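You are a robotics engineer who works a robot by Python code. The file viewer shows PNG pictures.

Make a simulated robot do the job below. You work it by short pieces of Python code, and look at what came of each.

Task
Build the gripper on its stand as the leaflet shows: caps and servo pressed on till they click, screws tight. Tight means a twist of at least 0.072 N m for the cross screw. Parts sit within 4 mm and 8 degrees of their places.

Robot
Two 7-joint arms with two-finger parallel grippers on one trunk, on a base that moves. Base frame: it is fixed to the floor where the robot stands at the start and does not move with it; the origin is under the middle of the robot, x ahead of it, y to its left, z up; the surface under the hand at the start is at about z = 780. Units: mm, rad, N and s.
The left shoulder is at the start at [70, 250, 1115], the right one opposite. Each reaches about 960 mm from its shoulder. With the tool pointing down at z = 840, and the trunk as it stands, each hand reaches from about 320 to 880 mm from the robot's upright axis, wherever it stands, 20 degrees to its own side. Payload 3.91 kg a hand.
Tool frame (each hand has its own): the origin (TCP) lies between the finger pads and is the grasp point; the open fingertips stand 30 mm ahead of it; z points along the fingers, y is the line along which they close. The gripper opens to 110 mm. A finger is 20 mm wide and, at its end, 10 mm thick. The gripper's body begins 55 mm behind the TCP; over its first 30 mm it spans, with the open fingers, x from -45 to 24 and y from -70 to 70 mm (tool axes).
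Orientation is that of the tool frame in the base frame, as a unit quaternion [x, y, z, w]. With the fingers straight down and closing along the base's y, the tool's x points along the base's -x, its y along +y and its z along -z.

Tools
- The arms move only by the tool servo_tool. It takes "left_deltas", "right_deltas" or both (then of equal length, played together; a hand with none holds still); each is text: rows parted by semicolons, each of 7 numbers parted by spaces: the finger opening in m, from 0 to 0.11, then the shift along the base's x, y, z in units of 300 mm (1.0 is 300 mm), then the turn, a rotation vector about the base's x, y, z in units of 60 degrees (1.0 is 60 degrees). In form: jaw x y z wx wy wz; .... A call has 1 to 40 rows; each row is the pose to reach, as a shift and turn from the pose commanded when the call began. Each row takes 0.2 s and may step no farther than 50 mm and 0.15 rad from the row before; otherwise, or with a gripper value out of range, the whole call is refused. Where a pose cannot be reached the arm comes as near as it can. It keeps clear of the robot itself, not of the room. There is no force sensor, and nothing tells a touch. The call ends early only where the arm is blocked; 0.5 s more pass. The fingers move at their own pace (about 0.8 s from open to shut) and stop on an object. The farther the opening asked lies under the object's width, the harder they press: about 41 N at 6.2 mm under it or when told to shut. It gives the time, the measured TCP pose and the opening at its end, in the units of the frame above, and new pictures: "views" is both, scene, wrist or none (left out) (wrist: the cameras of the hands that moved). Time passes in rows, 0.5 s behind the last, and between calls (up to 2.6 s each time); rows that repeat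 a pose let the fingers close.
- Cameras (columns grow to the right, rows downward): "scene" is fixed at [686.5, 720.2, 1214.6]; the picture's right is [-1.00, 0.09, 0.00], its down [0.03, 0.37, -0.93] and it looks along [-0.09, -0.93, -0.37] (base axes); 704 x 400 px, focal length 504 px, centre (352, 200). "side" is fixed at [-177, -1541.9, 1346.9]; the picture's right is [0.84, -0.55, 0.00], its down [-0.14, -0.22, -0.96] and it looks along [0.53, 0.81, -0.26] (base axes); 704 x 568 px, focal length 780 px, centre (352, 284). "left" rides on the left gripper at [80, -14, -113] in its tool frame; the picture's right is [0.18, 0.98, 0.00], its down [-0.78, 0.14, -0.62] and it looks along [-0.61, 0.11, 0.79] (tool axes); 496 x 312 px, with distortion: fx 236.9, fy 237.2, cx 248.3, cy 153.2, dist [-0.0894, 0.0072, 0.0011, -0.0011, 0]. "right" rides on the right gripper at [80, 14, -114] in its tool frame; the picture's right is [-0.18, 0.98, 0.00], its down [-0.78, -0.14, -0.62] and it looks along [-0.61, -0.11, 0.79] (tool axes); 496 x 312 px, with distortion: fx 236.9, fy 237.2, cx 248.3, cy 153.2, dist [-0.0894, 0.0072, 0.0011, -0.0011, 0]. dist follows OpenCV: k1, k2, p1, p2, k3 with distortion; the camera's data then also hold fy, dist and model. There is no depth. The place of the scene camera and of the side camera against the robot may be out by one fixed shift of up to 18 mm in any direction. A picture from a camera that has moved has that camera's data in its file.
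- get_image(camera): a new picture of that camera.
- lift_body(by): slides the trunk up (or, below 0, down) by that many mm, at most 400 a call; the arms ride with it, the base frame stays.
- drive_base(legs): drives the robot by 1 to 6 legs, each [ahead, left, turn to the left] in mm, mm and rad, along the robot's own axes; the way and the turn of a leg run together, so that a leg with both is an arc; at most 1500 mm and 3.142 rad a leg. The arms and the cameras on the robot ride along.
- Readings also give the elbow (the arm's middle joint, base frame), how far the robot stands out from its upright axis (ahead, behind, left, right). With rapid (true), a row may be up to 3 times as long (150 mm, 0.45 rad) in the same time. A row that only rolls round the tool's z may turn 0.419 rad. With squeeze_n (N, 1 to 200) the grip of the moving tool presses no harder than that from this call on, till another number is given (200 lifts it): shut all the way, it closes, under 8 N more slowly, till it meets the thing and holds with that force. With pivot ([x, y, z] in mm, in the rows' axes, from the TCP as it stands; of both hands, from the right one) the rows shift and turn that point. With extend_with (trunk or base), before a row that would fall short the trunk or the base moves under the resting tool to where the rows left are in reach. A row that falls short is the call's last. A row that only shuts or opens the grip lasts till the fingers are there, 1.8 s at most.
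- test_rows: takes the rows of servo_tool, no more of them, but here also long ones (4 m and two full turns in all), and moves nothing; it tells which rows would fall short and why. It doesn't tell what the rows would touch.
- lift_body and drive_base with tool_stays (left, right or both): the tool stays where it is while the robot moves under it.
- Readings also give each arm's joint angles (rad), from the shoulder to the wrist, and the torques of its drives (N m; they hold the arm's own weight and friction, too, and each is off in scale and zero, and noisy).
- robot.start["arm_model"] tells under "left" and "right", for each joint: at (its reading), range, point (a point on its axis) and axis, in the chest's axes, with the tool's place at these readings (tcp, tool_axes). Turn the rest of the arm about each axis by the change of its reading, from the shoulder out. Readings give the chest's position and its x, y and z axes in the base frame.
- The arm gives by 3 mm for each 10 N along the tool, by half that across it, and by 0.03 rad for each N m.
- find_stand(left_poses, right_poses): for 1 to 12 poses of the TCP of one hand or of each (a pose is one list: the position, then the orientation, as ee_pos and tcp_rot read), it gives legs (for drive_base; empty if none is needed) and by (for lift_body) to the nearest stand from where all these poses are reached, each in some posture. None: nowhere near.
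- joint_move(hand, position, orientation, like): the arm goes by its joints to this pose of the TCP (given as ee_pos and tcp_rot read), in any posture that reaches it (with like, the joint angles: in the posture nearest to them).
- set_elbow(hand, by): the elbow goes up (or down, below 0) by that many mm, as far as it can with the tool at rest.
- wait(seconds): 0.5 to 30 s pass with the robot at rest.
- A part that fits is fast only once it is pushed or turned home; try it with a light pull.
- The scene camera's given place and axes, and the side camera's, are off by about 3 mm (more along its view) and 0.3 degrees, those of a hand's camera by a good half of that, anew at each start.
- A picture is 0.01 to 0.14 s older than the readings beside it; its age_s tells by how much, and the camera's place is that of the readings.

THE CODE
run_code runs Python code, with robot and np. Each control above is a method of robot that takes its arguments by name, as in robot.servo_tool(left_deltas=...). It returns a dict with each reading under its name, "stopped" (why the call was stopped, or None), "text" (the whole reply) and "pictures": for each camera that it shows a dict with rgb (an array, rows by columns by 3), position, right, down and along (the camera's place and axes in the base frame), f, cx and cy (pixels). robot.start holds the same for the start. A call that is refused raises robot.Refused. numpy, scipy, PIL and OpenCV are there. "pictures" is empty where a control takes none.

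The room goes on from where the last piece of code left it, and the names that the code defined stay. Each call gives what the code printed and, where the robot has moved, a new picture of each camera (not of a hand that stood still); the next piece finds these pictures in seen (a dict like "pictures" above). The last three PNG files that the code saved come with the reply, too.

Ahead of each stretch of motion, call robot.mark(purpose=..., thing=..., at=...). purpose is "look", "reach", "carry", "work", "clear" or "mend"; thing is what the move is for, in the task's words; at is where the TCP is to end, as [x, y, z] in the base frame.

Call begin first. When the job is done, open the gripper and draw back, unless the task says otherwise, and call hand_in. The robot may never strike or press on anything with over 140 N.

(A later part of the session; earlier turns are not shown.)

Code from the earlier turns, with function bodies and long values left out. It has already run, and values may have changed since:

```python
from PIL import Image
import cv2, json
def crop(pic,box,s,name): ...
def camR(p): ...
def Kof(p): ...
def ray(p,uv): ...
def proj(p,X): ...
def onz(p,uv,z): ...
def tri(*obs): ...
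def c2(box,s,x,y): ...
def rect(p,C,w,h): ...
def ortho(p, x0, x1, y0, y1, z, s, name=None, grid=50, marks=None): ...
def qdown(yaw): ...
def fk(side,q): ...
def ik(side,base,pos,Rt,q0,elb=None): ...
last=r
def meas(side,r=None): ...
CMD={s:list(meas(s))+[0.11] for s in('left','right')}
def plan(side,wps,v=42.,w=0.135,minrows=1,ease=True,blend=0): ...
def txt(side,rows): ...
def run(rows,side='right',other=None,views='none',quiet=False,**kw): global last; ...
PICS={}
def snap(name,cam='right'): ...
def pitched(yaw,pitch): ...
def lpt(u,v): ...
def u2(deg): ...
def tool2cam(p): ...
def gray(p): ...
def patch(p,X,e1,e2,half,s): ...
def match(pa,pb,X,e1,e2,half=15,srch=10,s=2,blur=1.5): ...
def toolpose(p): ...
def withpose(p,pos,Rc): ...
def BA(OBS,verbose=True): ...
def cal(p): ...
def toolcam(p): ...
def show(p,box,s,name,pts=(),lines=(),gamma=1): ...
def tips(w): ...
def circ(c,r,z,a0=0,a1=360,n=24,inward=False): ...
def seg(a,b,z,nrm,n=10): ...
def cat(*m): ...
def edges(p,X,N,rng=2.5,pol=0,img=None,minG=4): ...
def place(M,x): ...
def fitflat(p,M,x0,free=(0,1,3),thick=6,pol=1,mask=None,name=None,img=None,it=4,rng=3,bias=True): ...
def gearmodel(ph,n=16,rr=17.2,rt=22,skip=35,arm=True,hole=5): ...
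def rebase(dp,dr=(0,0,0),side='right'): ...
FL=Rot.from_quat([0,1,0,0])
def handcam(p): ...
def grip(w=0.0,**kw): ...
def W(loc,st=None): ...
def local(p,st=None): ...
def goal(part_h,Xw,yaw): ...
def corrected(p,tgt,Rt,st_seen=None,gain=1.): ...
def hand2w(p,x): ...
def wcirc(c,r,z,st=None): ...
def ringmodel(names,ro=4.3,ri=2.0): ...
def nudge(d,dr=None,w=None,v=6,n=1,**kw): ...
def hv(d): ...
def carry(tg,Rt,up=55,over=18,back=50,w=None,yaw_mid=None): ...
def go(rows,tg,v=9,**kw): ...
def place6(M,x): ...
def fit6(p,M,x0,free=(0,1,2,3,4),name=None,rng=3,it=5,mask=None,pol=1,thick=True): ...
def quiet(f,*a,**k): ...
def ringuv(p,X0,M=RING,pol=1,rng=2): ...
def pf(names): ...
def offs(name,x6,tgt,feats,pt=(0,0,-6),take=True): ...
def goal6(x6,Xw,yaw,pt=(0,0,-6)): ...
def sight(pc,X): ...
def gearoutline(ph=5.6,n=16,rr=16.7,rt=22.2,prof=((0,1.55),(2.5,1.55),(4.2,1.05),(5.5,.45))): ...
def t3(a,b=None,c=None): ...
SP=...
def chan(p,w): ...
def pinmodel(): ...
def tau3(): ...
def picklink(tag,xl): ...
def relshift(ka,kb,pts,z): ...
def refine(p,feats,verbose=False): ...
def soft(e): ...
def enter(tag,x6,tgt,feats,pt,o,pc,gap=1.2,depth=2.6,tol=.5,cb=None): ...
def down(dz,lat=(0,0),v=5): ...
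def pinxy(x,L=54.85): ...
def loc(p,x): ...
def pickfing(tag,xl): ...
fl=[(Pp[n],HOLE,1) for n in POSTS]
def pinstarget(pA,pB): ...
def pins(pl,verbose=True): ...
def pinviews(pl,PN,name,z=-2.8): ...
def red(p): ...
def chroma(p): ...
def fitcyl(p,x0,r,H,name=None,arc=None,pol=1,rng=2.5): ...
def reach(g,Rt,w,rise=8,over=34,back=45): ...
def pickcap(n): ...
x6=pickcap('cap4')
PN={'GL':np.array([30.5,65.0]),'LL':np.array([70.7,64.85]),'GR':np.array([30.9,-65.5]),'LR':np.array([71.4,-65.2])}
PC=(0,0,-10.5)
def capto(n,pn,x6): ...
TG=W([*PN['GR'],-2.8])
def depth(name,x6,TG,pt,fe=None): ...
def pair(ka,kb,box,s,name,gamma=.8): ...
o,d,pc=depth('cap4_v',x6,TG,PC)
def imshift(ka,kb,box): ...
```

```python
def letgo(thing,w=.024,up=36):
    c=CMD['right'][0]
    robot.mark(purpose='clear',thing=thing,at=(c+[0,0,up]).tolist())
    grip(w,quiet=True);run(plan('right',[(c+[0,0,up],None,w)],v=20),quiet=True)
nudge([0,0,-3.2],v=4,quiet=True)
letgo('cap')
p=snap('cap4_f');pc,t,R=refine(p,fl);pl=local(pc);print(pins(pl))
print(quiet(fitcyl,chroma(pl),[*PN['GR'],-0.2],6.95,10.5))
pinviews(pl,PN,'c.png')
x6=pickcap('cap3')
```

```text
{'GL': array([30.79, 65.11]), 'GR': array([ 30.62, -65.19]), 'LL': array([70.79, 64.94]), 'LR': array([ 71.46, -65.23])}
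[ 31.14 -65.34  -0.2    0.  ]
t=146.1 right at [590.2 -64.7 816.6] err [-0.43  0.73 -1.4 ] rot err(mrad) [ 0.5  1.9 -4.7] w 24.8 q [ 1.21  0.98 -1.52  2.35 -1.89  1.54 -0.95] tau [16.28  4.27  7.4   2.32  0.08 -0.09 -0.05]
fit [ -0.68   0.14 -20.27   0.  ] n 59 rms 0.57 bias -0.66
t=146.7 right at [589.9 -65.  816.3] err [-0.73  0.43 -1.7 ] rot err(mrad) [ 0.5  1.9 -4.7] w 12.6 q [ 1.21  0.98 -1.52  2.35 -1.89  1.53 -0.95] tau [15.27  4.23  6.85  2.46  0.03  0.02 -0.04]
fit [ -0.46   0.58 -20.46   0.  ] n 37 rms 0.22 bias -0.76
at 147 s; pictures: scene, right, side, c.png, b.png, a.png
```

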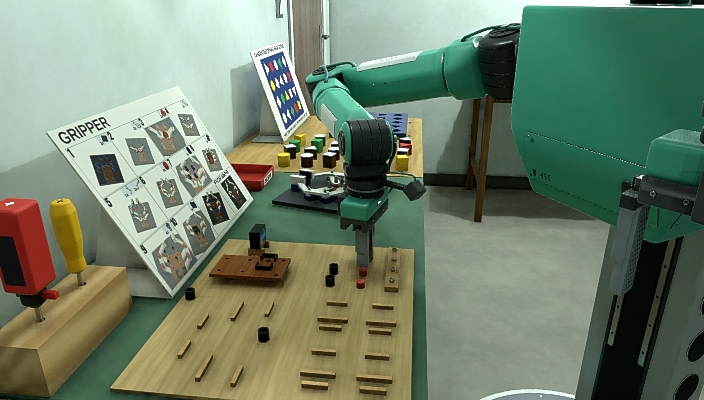

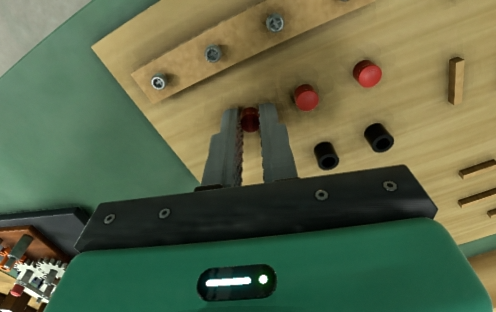

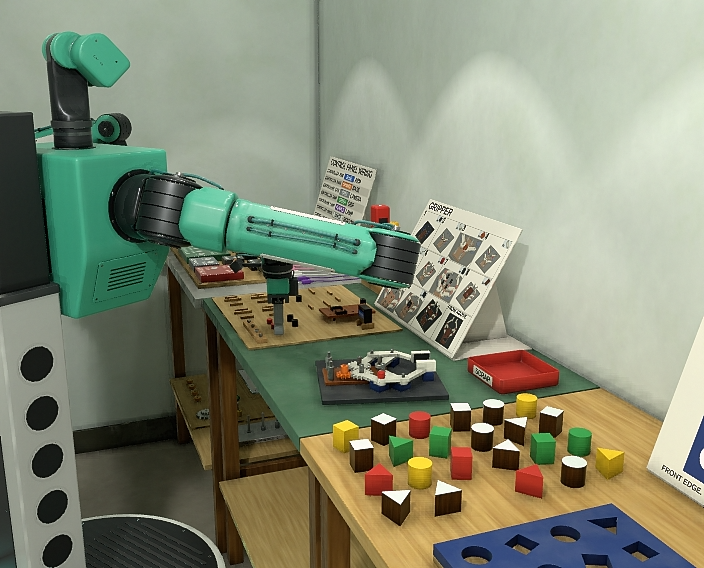

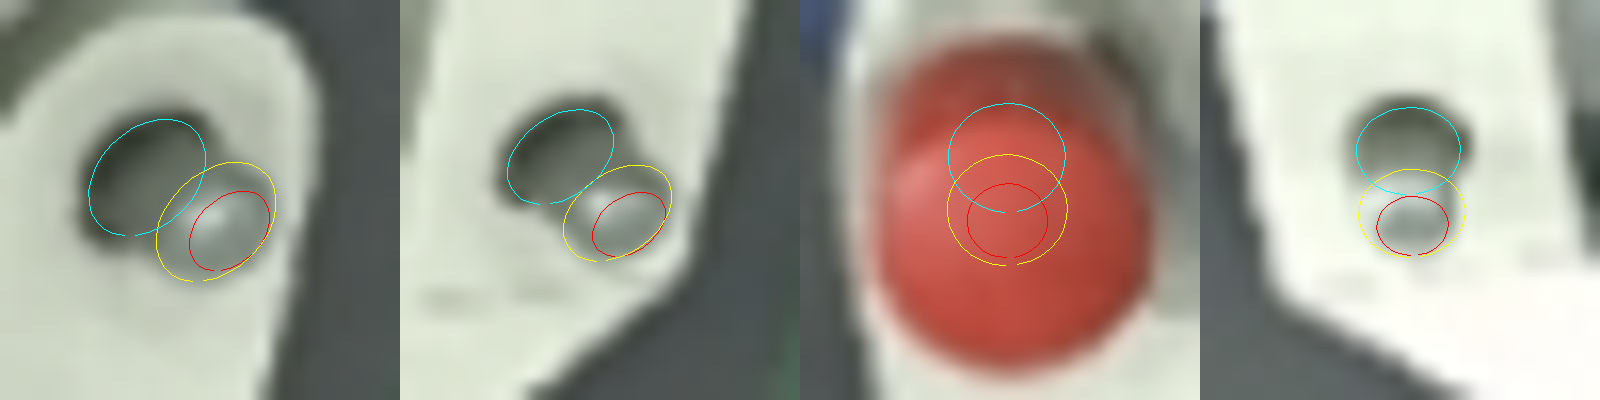

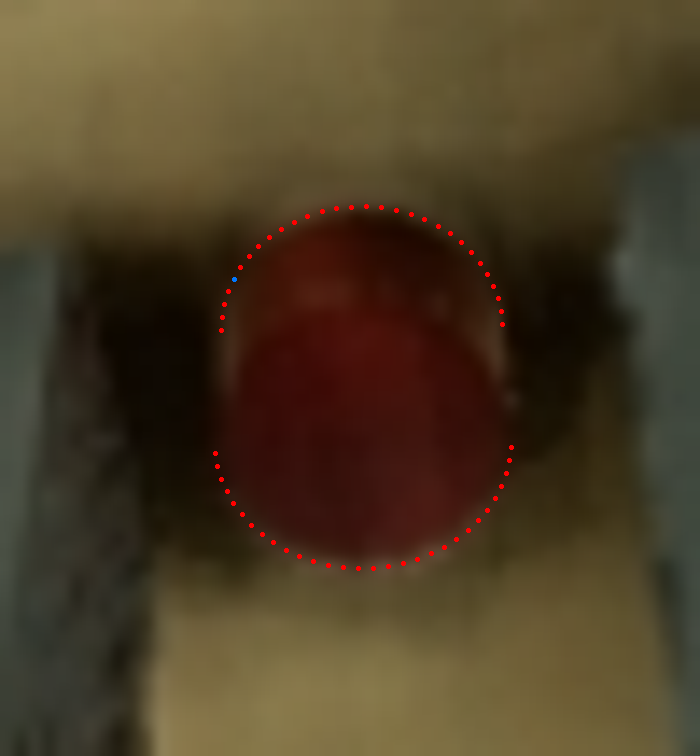

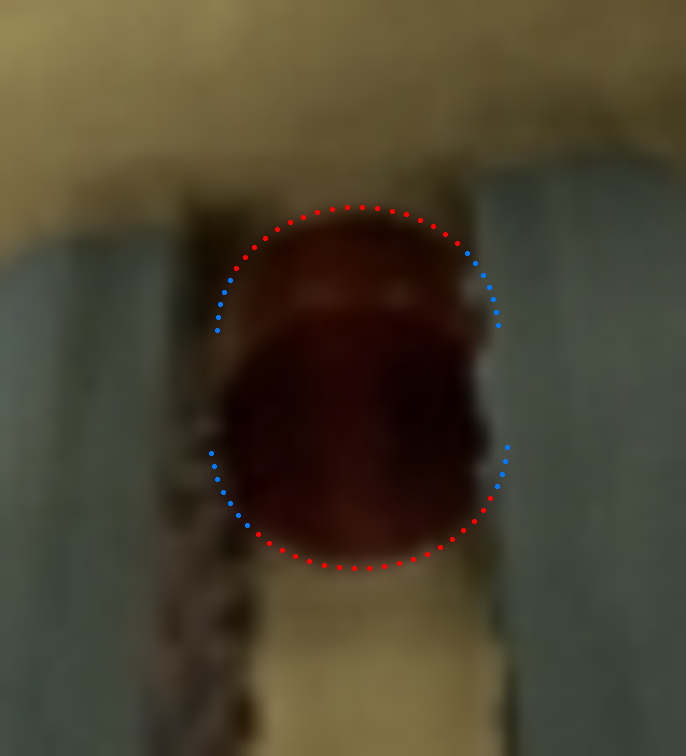

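```python
PN['LR']=np.array([71.45,-65.2]);PN['GL']=np.array([30.65,65.05]);PN['LL']=np.array([70.75,64.9])
def presscap(n,x6,TG,o):
    robot.mark(purpose='work',thing='cap',at=(CMD['right'][0]-[0,0,5]).tolist())
    c=CMD['right'][0];R=CMD['right'][1];tot=o[2]+7.9+8.0
    lat=np.r_[soft(-o)[:2],0]
    run([(c+lat+[0,0,-tot*f],R,0) for f in(.2,.4,.6,.8,1)],quiet=True)
    o1,d1,_=depth(n+'_p',x6,TG,PC)
    nudge([0,0,d1+3.0],v=4,quiet=True)
    o2,d2,pc=depth(n+'_u',x6,TG,PC)
    pair(n+'_p',n+'_u',(220,65,290,165),10,'a.png')
    return o1,o2
TG,o,pc=capto('cap3','LR',x6)
o,pc=enter('cap3',x6,TG,fl,PC,o,pc,depth=3)
assert o[2]<-1.7
o1,o2=presscap('cap3',x6,TG,o)
```

```text
t=150.6 right at [ 626.8 -485.5  863.6] err [ 0.17 -1.21  1.38] rot err(mrad) [ 3.4 -2.9 -4.7] w 12.6 q [ 1.28  2.02 -1.56  2.08 -1.58  1.29 -2.26] tau [ 0.02  6.32  8.56 -0.28  0.02  0.01 -0.01]
refine [-0.63  0.66 -0.92 -0.15  0.09 -0.24] res px [-0.08  0.08  0.09 -0.14]
yaw rel -0.06 pitch -0.06 roll 0.25 part - target [ 0.61 -0.07  7.23] cmd-actual [ 0.68  0.48 -0.22]
[ 71.34 -65.12] [ 71.45 -65.2 ]
refine [-0.84  0.17 -0.55 -0.16  0.11  0.13] res px [-0.04  0.01  0.02 -0.04]
yaw rel -0.05 pitch -0.09 roll 0.22 part - target [-0.46 -0.78  1.96] cmd-actual [ 0.94  1.39 -0.98]
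refine [-0.56  0.19 -0.53 -0.06  0.04 -0.29] res px [-0.03  0.1   0.02 -0.13]
yaw rel -0.05 pitch -0.11 roll 0.22 part - target [-0.28  0.19  1.75] cmd-actual [ 0.92  0.95 -0.77]
t=152.7 right at [ 625.6 -483.9  852.2] err [-0.46 -0.3   0.76] rot err(mrad) [ 0.6 -6.3 -2.8] w 12.6 q [ 1.27  2.01 -1.58  2.08 -1.59  1.26 -2.25] tau [-0.82  6.31  8.21 -0.44 -0.08 -0.02 -0.01]
refine [-0.15  0.45 -0.33  0.   -0.01 -0.34] res px [-0.03  0.08  0.04 -0.11]
yaw rel -0.04 pitch -0.19 roll 0.23 part - target [-0.32  0.94 -3.43] cmd-actual [ 1.11  0.11 -0.35]
cap3_p off [ 0.02  0.43 -7.83] give 8.4 tau [-4.84  3.29  1.85  0.29  0.24 -0.43  0.06]
cap3_u off [-0.78  0.45 -4.81] give 0.0 tau [-0.54  7.32  8.37  0.09  0.03 -0.06 -0.04]
at 155 s; pictures: scene, right, side, a.png
```

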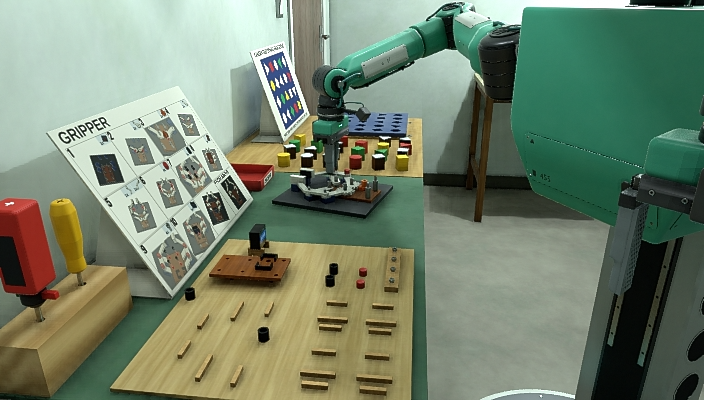

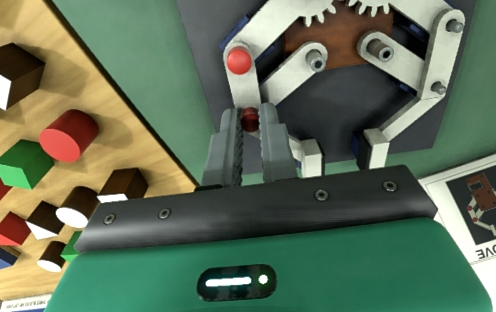

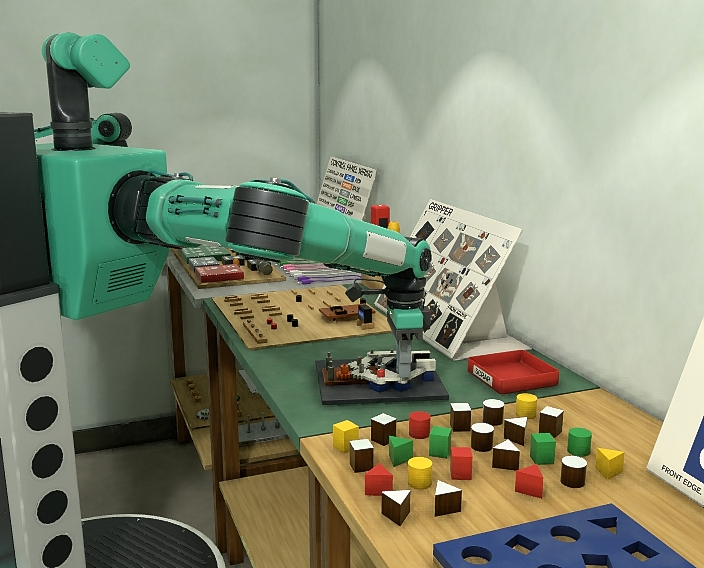

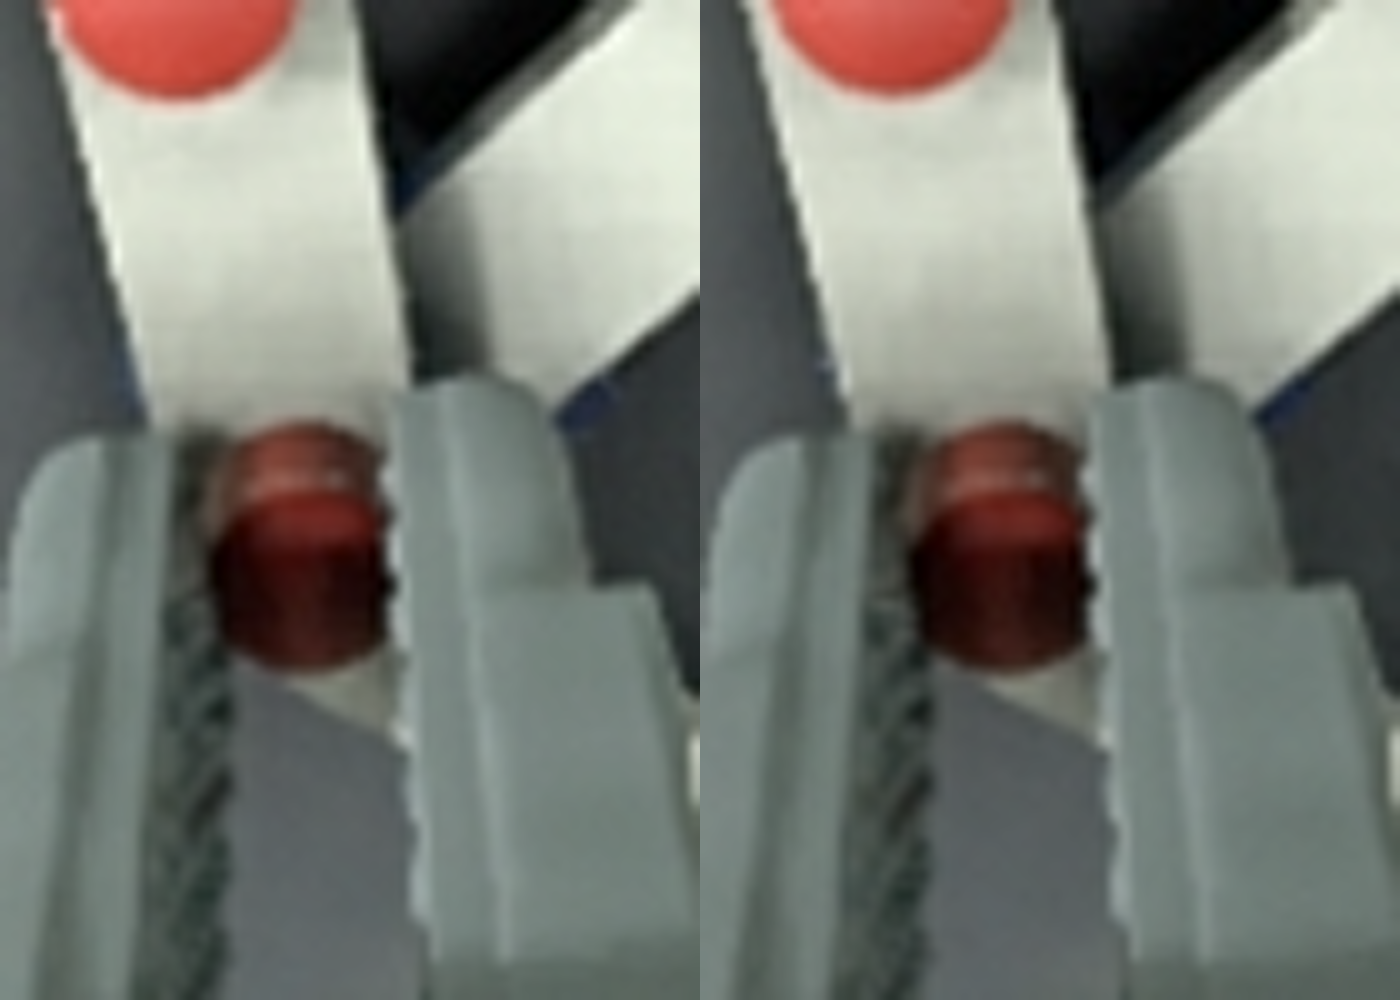

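```python
def follow(n,boxes):
    pa,ta,Ra=refine(PICS[n+'_p'],fl);pb,tb,Rb=refine(PICS[n+'_u'],fl)
    for b in boxes:
        uv=((b[0]+b[2])/2,(b[1]+b[3])/2);X=onz(pa,uv,817)
        print('seen',np.array(imshift(n+'_p',n+'_u',b)),'if it stayed',proj(pb,X)[0]-uv)
follow('cap3',[(246,133,258,142),(258,68,280,90)])
nudge([.3,0,-3.3],v=4,quiet=True)
letgo('cap')
x6=pickcap('cap2')
TG,o,pc=capto('cap2','GL',x6)
o,pc=enter('cap2',x6,TG,fl,PC,o,pc,depth=3)
assert o[2]<-1.7
o1,o2=presscap('cap2',x6,TG,o)
follow('cap2',[(242,97,257,105)])
```

```text
seen [-0.12  0.    0.98] if it stayed [ 0.56 -1.52]
seen [ 0.   -0.12  1.  ] if it stayed [ 0.31 -0.81]
t=162.1 right at [598.3 -28.6 817. ] err [-0.73 -1.27 -1.  ] rot err(mrad) [-0.5 -1.9 -4.7] w 24.4 q [ 1.23  0.87 -1.52  2.28 -1.89  1.55 -0.91] tau [17.38  2.39  7.71  2.43 -0.06 -0.11  0.01]
fit [ -0.17   1.56 -19.66   0.  ] n 60 rms 0.51 bias -0.39
t=163.1 right at [598.5 -28.5 817.5] err [-0.53 -1.17 -0.5 ] rot err(mrad) [-0.5 -1.9 -4.7] w 12.9 q [ 1.23  0.87 -1.52  2.28 -1.88  1.55 -0.91] tau [17.57  3.05  7.48  2.28 -0.06  0.    0.02]
fit [  0.7    0.31 -20.31   0.  ] n 36 rms 0.43 bias -0.39
t=166.5 right at [ 648.  -350.9  862.6] err [-0.45 -1.82  0.54] rot err(mrad) [ 0.   0.  -4.7] w 12.9 q [ 1.22  1.78 -1.44  2.24 -1.65  1.35 -1.85] tau [ 4.92  7.28  8.07  0.18 -0.04  0.03 -0.02]
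refine [-0.73  0.17 -0.43  0.55 -0.04  0.3 ] res px [-0.49  0.02  0.06 -0.06  0.2   0.1   0.06 -0.1 ]
yaw rel -0.04 pitch 0.02 roll 0.08 part - target [-0.24 -1.24  6.75] cmd-actual [1.45 1.58 0.25]
[30.57 65.01] [30.65 65.05]
refine [-0.84 -0.36 -0.37  0.32 -0.03  0.43] res px [-0.4   0.07  0.09 -0.1   0.1  -0.02  0.05  0.03]
yaw rel -0.01 pitch -0.07 roll 0.16 part - target [0.01 0.99 1.7 ] cmd-actual [ 1.28  0.76 -0.25]
refine [-0.96  0.05 -0.12  0.28  0.08  0.42] res px [-0.37  0.04  0.04 -0.08  0.21  0.01  0.03  0.  ]
yaw rel -0.06 pitch -0.02 roll 0.11 part - target [-0.14 -0.26  1.42] cmd-actual [1.27 1.55 0.03]
t=168.9 right at [ 647.6 -347.7  852.2] err [-0.81  0.33  0.11] rot err(mrad) [ 1.5 -2.4 -2.8] w 12.9 q [ 1.2   1.77 -1.46  2.23 -1.67  1.33 -1.84] tau [ 4.47  7.71  7.81  0.59 -0.02 -0.08 -0.02]
refine [ 0.07 -0.8   0.32  0.11 -0.04  0.52] res px [-0.38  0.07  0.1  -0.08  0.22  0.03 -0.03  0.  ]
yaw rel 0.02 pitch -0.06 roll 0.15 part - target [ 0.02  0.07 -2.78] cmd-actual [ 1.2   1.32 -0.19]
cap2_p off [ 0.3   0.22 -8.47] give 7.6 tau [-1.2   4.27  1.59  1.27  0.62 -0.23  0.02]
cap2_u off [ 0.13  0.29 -5.34] give 0.1 tau [ 5.08  7.41  8.12  1.86  0.59  0.02 -0.02]
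seen [-0.25  0.12  0.92] if it stayed [ 0.04 -1.84]
at 172 s; pictures: scene, right, side, b.png, a.png
```

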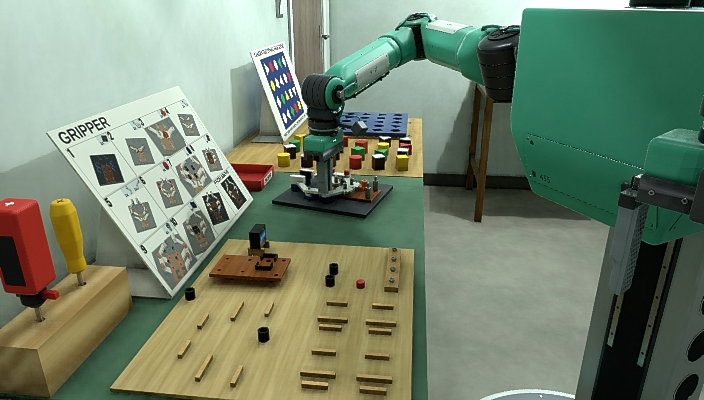

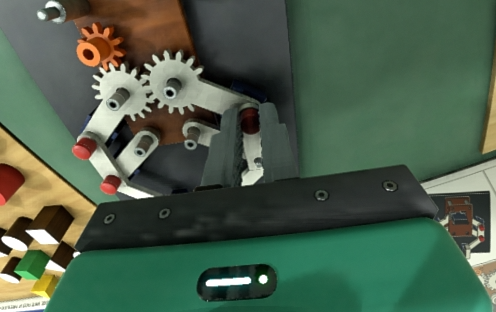

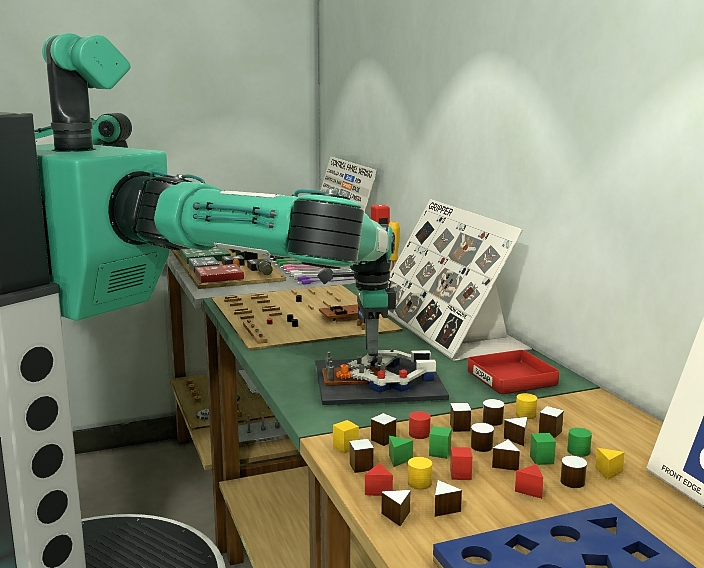

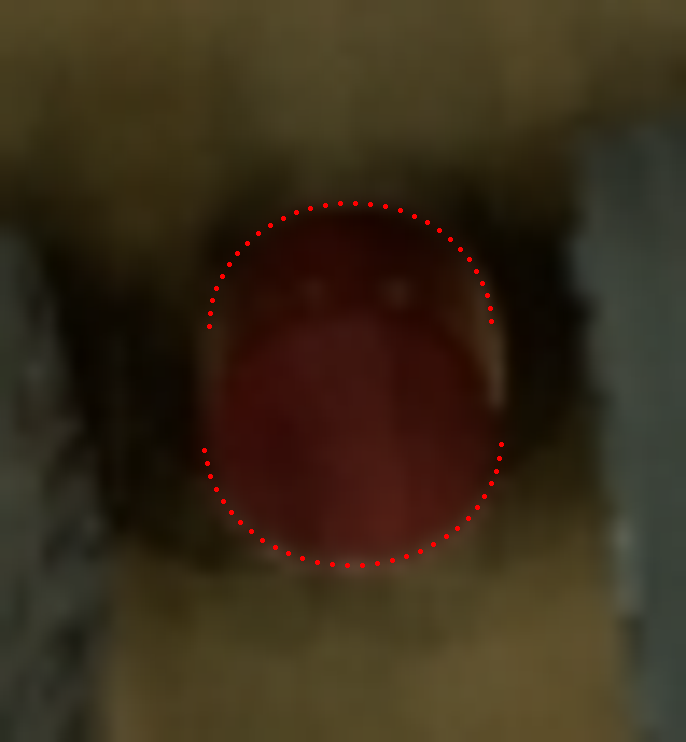

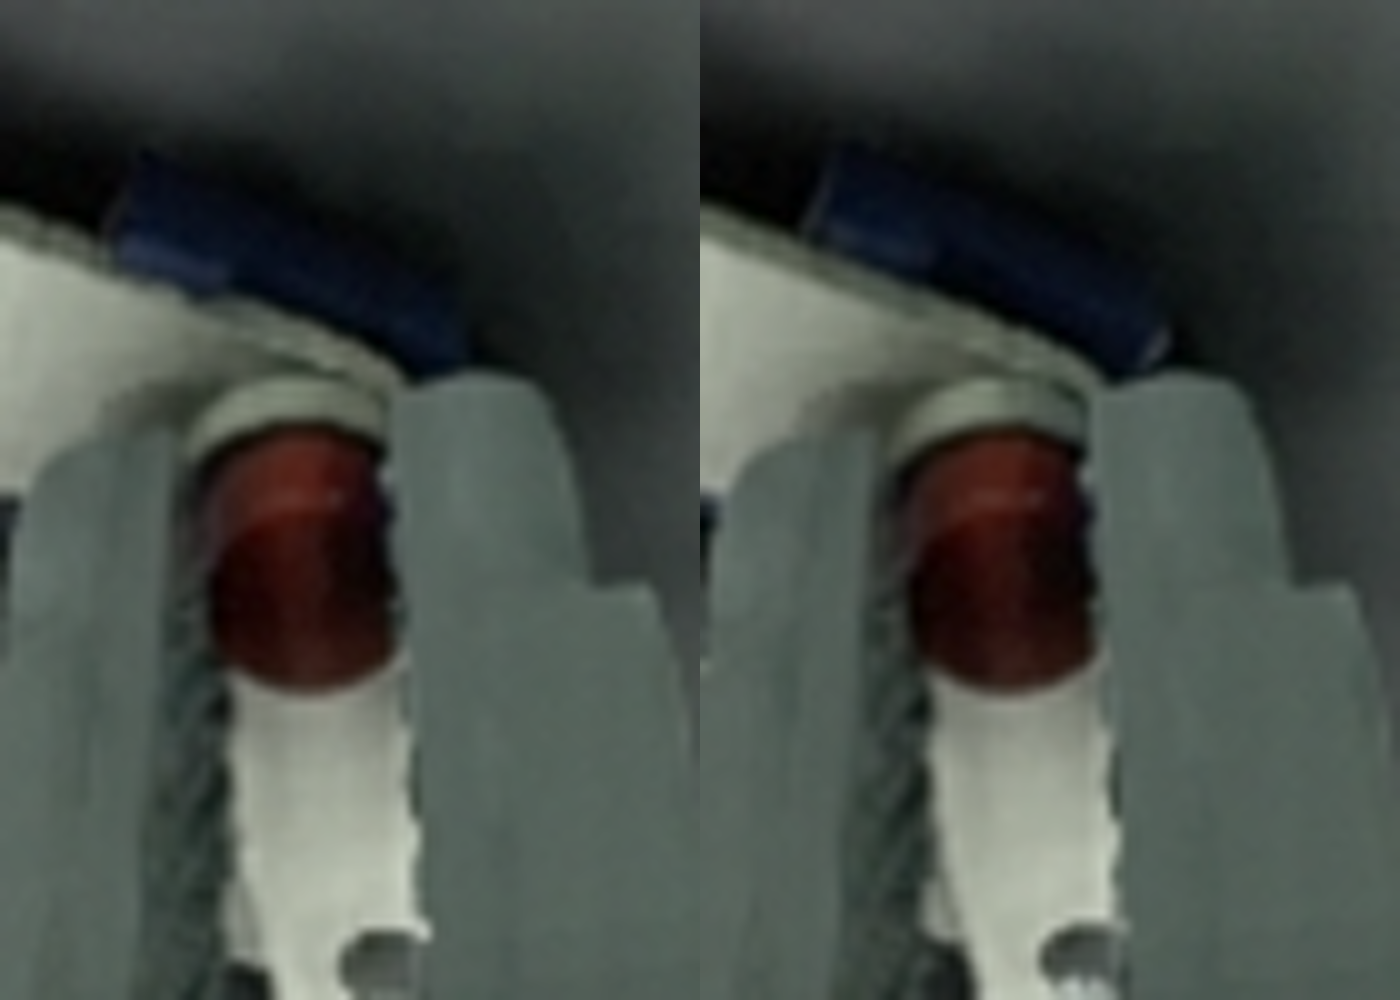

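```python
nudge([0,0,-3.3],v=4,quiet=True)
letgo('cap')
p=snap('cap2_f');pc,t,R=refine(p,fl);pl=local(pc);q=pins(pl);print(q)
pinviews(pl,PN,'c.png')
PN['LL']=.5*(PN['LL']+q['LL'])
x6=pickcap('cap1')
TG,o,pc=capto('cap1','LL',x6)
o,pc=enter('cap1',x6,TG,fl,PC,o,pc,depth=3)
assert o[2]<-1.7
o1,o2=presscap('cap1',x6,TG,o)
follow('cap1',[(243,133,256,143),(212,75,232,98)])
```

```text
{'GL': array([30.53, 65.41]), 'GR': array([ 30.93, -65.25]), 'LL': array([71.24, 64.45]), 'LR': array([ 71.14, -65.08])}
t=178.3 right at [605.5  10.1 819.7] err [-2.03 -0.67  1.7 ] rot err(mrad) [-2.9 -3.4 -4.7] w 24.7 q [ 1.24  0.76 -1.51  2.2  -1.87  1.58 -0.89] tau [19.31  2.61  8.11  2.54  0.06 -0.09 -0.09]
fit [ -0.02   0.66 -22.4    0.  ] n 55 rms 0.46 bias -0.47
t=178.9 right at [605.9   9.9 819.4] err [-1.63 -0.87  1.4 ] rot err(mrad) [-2.4 -1.5 -2.8] w 12.4 q [ 1.24  0.76 -1.51  2.2  -1.87  1.58 -0.89] tau [18.7   2.75  7.63  2.12  0.    0.04 -0.01]
fit [ -0.35   0.45 -21.91   0.  ] n 36 rms 0.31 bias -0.56
t=183.0 right at [ 685.  -368.   863.3] err [-0.14  0.27 -0.36] rot err(mrad) [ 1.5 -2.4 -2.8] w 12.4 q [ 1.22  1.74 -1.42  2.11 -1.62  1.38 -1.93] tau [ 5.74  6.84  8.79  0.26 -0.07  0.04 -0.02]
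refine [-0.76  0.17  0.36  0.27  0.01  0.02] res px [-0.3  -0.04  0.1  -0.14  0.11  0.16  0.03  0.02]
yaw rel 0.03 pitch -0.04 roll 0.15 part - target [0.05 0.24 6.64] cmd-actual [1.21 0.13 0.36]
[70.67 64.71] [71.   64.68]
refine [-0.52 -0.6   0.36  0.33  0.09  0.09] res px [-0.33  0.04  0.05 -0.12  0.16  0.2   0.03 -0.1 ]
yaw rel 0.07 pitch -0.08 roll 0.16 part - target [-0.21 -0.79  2.51] cmd-actual [ 1.23  1.06 -0.96]
refine [-0.96 -0.02  0.05  0.44 -0.19  0.09] res px [-0.44 -0.02  0.14 -0.17  0.06  0.17  0.07  0.01]
yaw rel 0.06 pitch -0.04 roll 0.11 part - target [-0.2   0.22  1.59] cmd-actual [ 1.19  0.59 -0.03]
t=185.2 right at [ 684.2 -367.4  854. ] err [-0.75  0.5   0.37] rot err(mrad) [ 1.5 -2.4 -2.8] w 12.4 q [ 1.21  1.73 -1.43  2.11 -1.64  1.35 -1.93] tau [ 5.57  6.97  8.28 -0.11 -0.06 -0.04 -0.03]
refine [-0.13 -0.43  1.02  0.31  0.13  0.37] res px [-0.51  0.04  0.04 -0.27  0.15  0.18  0.11  0.03]
yaw rel 0.05 pitch -0.03 roll 0.20 part - target [-0.37  0.36 -2.66] cmd-actual [ 1.45  0.4  -0.37]
cap1_p off [-0.12  0.64 -7.6 ] give 8.7 tau [-0.29  4.41  2.26  0.37  0.23 -0.51  0.04]
cap1_u off [ 0.05  0.43 -3.65] give 0.9 tau [ 6.21  7.89  8.69  0.17  0.07  0.04 -0.01]
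seen [ 0.   -0.38  0.99] if it stayed [ 0.01 -3.15]
seen [ 0.25 -0.25  0.99] if it stayed [ 0.65 -2.8 ]
at 188 s; pictures: scene, right, side, c.png, b.png, a.png
```

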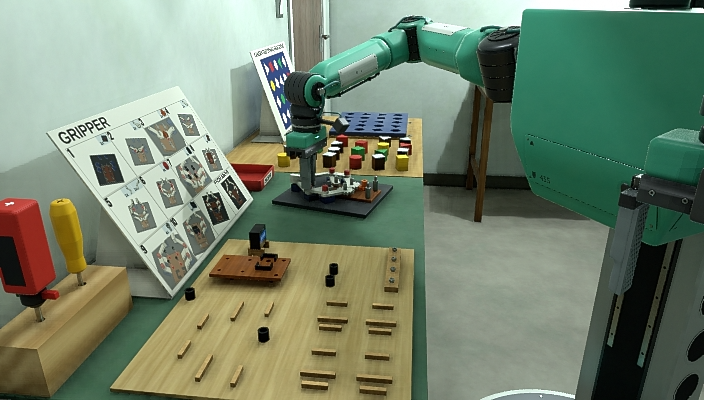

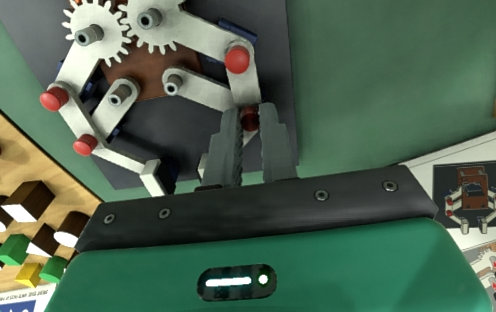

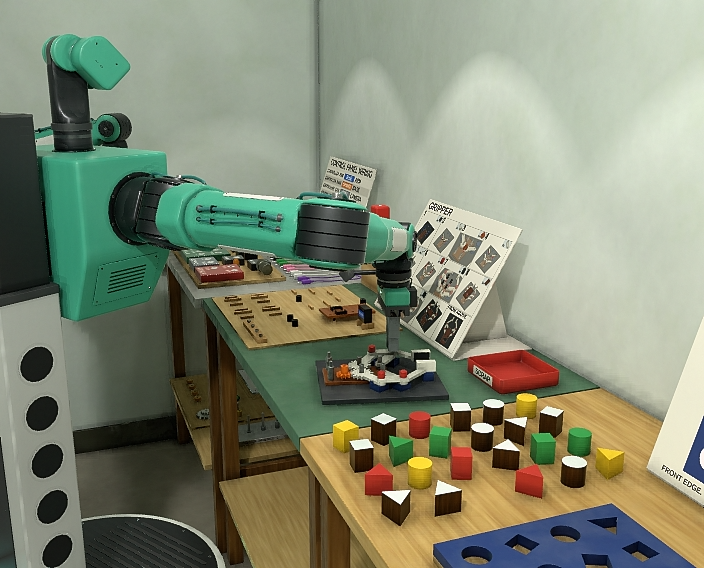

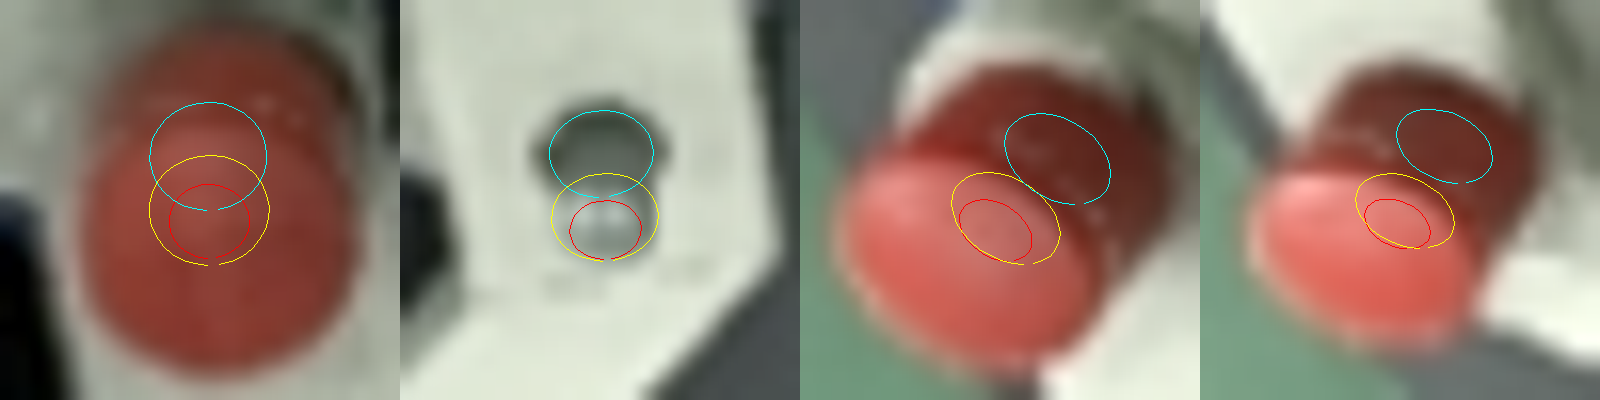

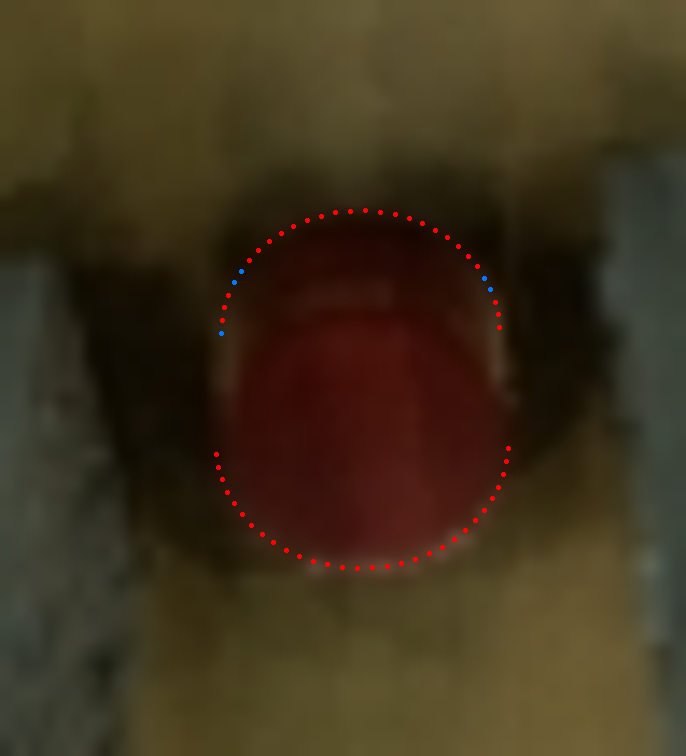

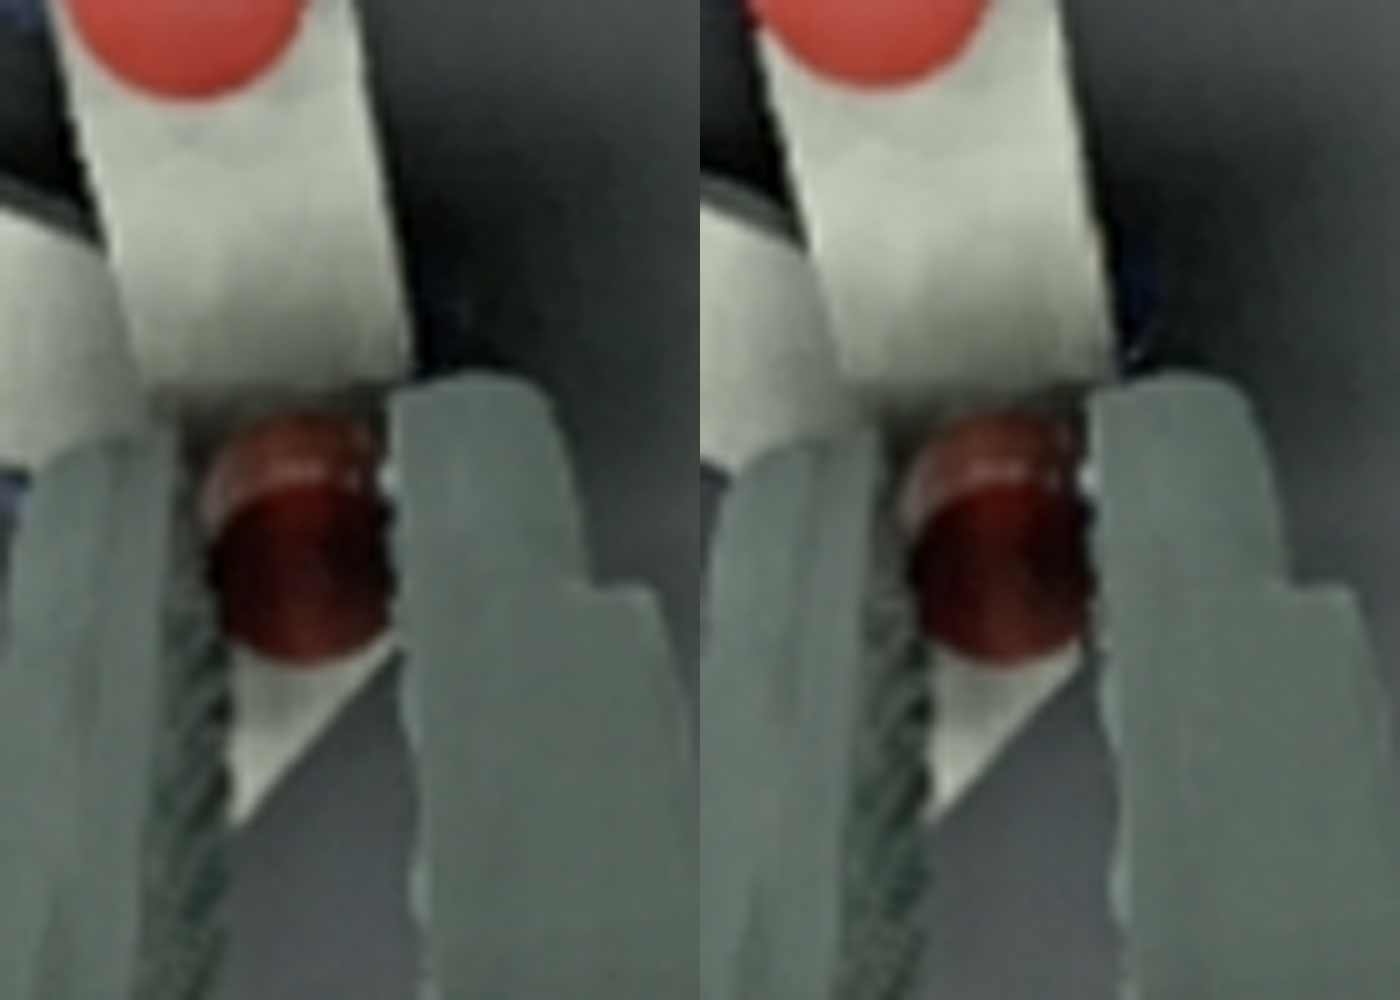

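```python
nudge([0,0,-4.3],v=4,quiet=True)
letgo('cap')
p=snap('cap1_f');pc,t,R=refine(p,fl);pl=local(pc);print(pins(pl))
ortho(pl,-10,160,-100,100,-10.3,5,'c.png',grid=10)
SPS={}
for n in('sp1','sp2'):
    SPS[n]=np.mean([quiet(fitcyl,cal(PICS[k]),[*SP[n][0][:2]+[1.3,1.2],802.4],7.4,15.7,pol=-1,rng=4)[:2] for k in('cap3d','cap2d','cap4d')],0)
SPS['sp3']=np.mean([quiet(fitcyl,cal(PICS[k]),[752.5,132.5,802.4],7.4,15.7,pol=-1,rng=4)[:2] for k in('f2h','f2d','f1h')],0)
SPS['sp4']=np.mean([quiet(fitcyl,cal(PICS[k]),[874,20.5,802.4],7.4,15.7,pol=-1,rng=4)[:2] for k in('g2h',)],0)
print(SPS)
def pickspacer(n,yaw=-26.8):
    g=np.array([*SPS[n],821.8])-.6*u2(yaw+90)+[.8,0,0]
    robot.mark(purpose='reach',thing='spacer',at=g.tolist())
    reach(g,qdown(yaw),.027)
    p=snap(n+'d');z1=toolpose(p)[0][2]
    x=fitcyl(handcam(p),[0,.6,802.4-z1],7.4,15.7,name='b.png',rng=5,pol=-1,arc=.3)
    assert np.hypot(x[0],x[1]-.6)<3.5
    grip(0.0,squeeze_n=30)
    p=snap(n+'c');z2=toolpose(p)[0][2];z=802.4-(z1+z2+CMD['right'][0][2]+.3)/3
    x=fitcyl(handcam(p),[x[0],.6,z],7.4,15.7,name='a.png',arc=.6,pol=-1)
    return np.array([x[0],.5*(x[1]+.6),z,0,0,0])
x6=pickspacer('sp2')
```

```text
{'GL': array([30.6 , 65.31]), 'GR': array([ 30.97, -65.26]), 'LL': array([70.73, 64.67]), 'LR': array([ 70.71, -65.1 ])}
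{'sp1': array([655.12,   0.44]), 'sp2': array([646.33, -37.86]), 'sp3': array([752.97, 134.  ]), 'sp4': array([874.18,  19.69])}
t=193.5 right at [645.2 -38.2 823.4] err [-1.66  0.2   1.6 ] rot err(mrad) [ 1.9 -0.5 -2.8] w 26.7 q [ 1.24  0.91 -1.48  2.18 -1.84  1.55 -1.05] tau [18.6   2.93  8.18  2.08 -0.04 -0.07  0.  ]
fit [  1.4    1.27 -20.97   0.  ] n 47 rms 0.36 bias 0.23
t=194.6 right at [645.7 -38.3 824.9] err [-1.16  0.1   3.1 ] rot err(mrad) [-2.4 -1.5 -2.8] w 14.1 q [ 1.24  0.91 -1.48  2.17 -1.83  1.55 -1.06] tau [18.88  3.77  8.15  1.69  0.07  0.01 -0.04]
fit [  0.78   0.48 -21.01   0.  ] n 34 rms 0.25 bias 0.20
at 195 s; pictures: scene, right, side, c.png, b.png, a.png
```

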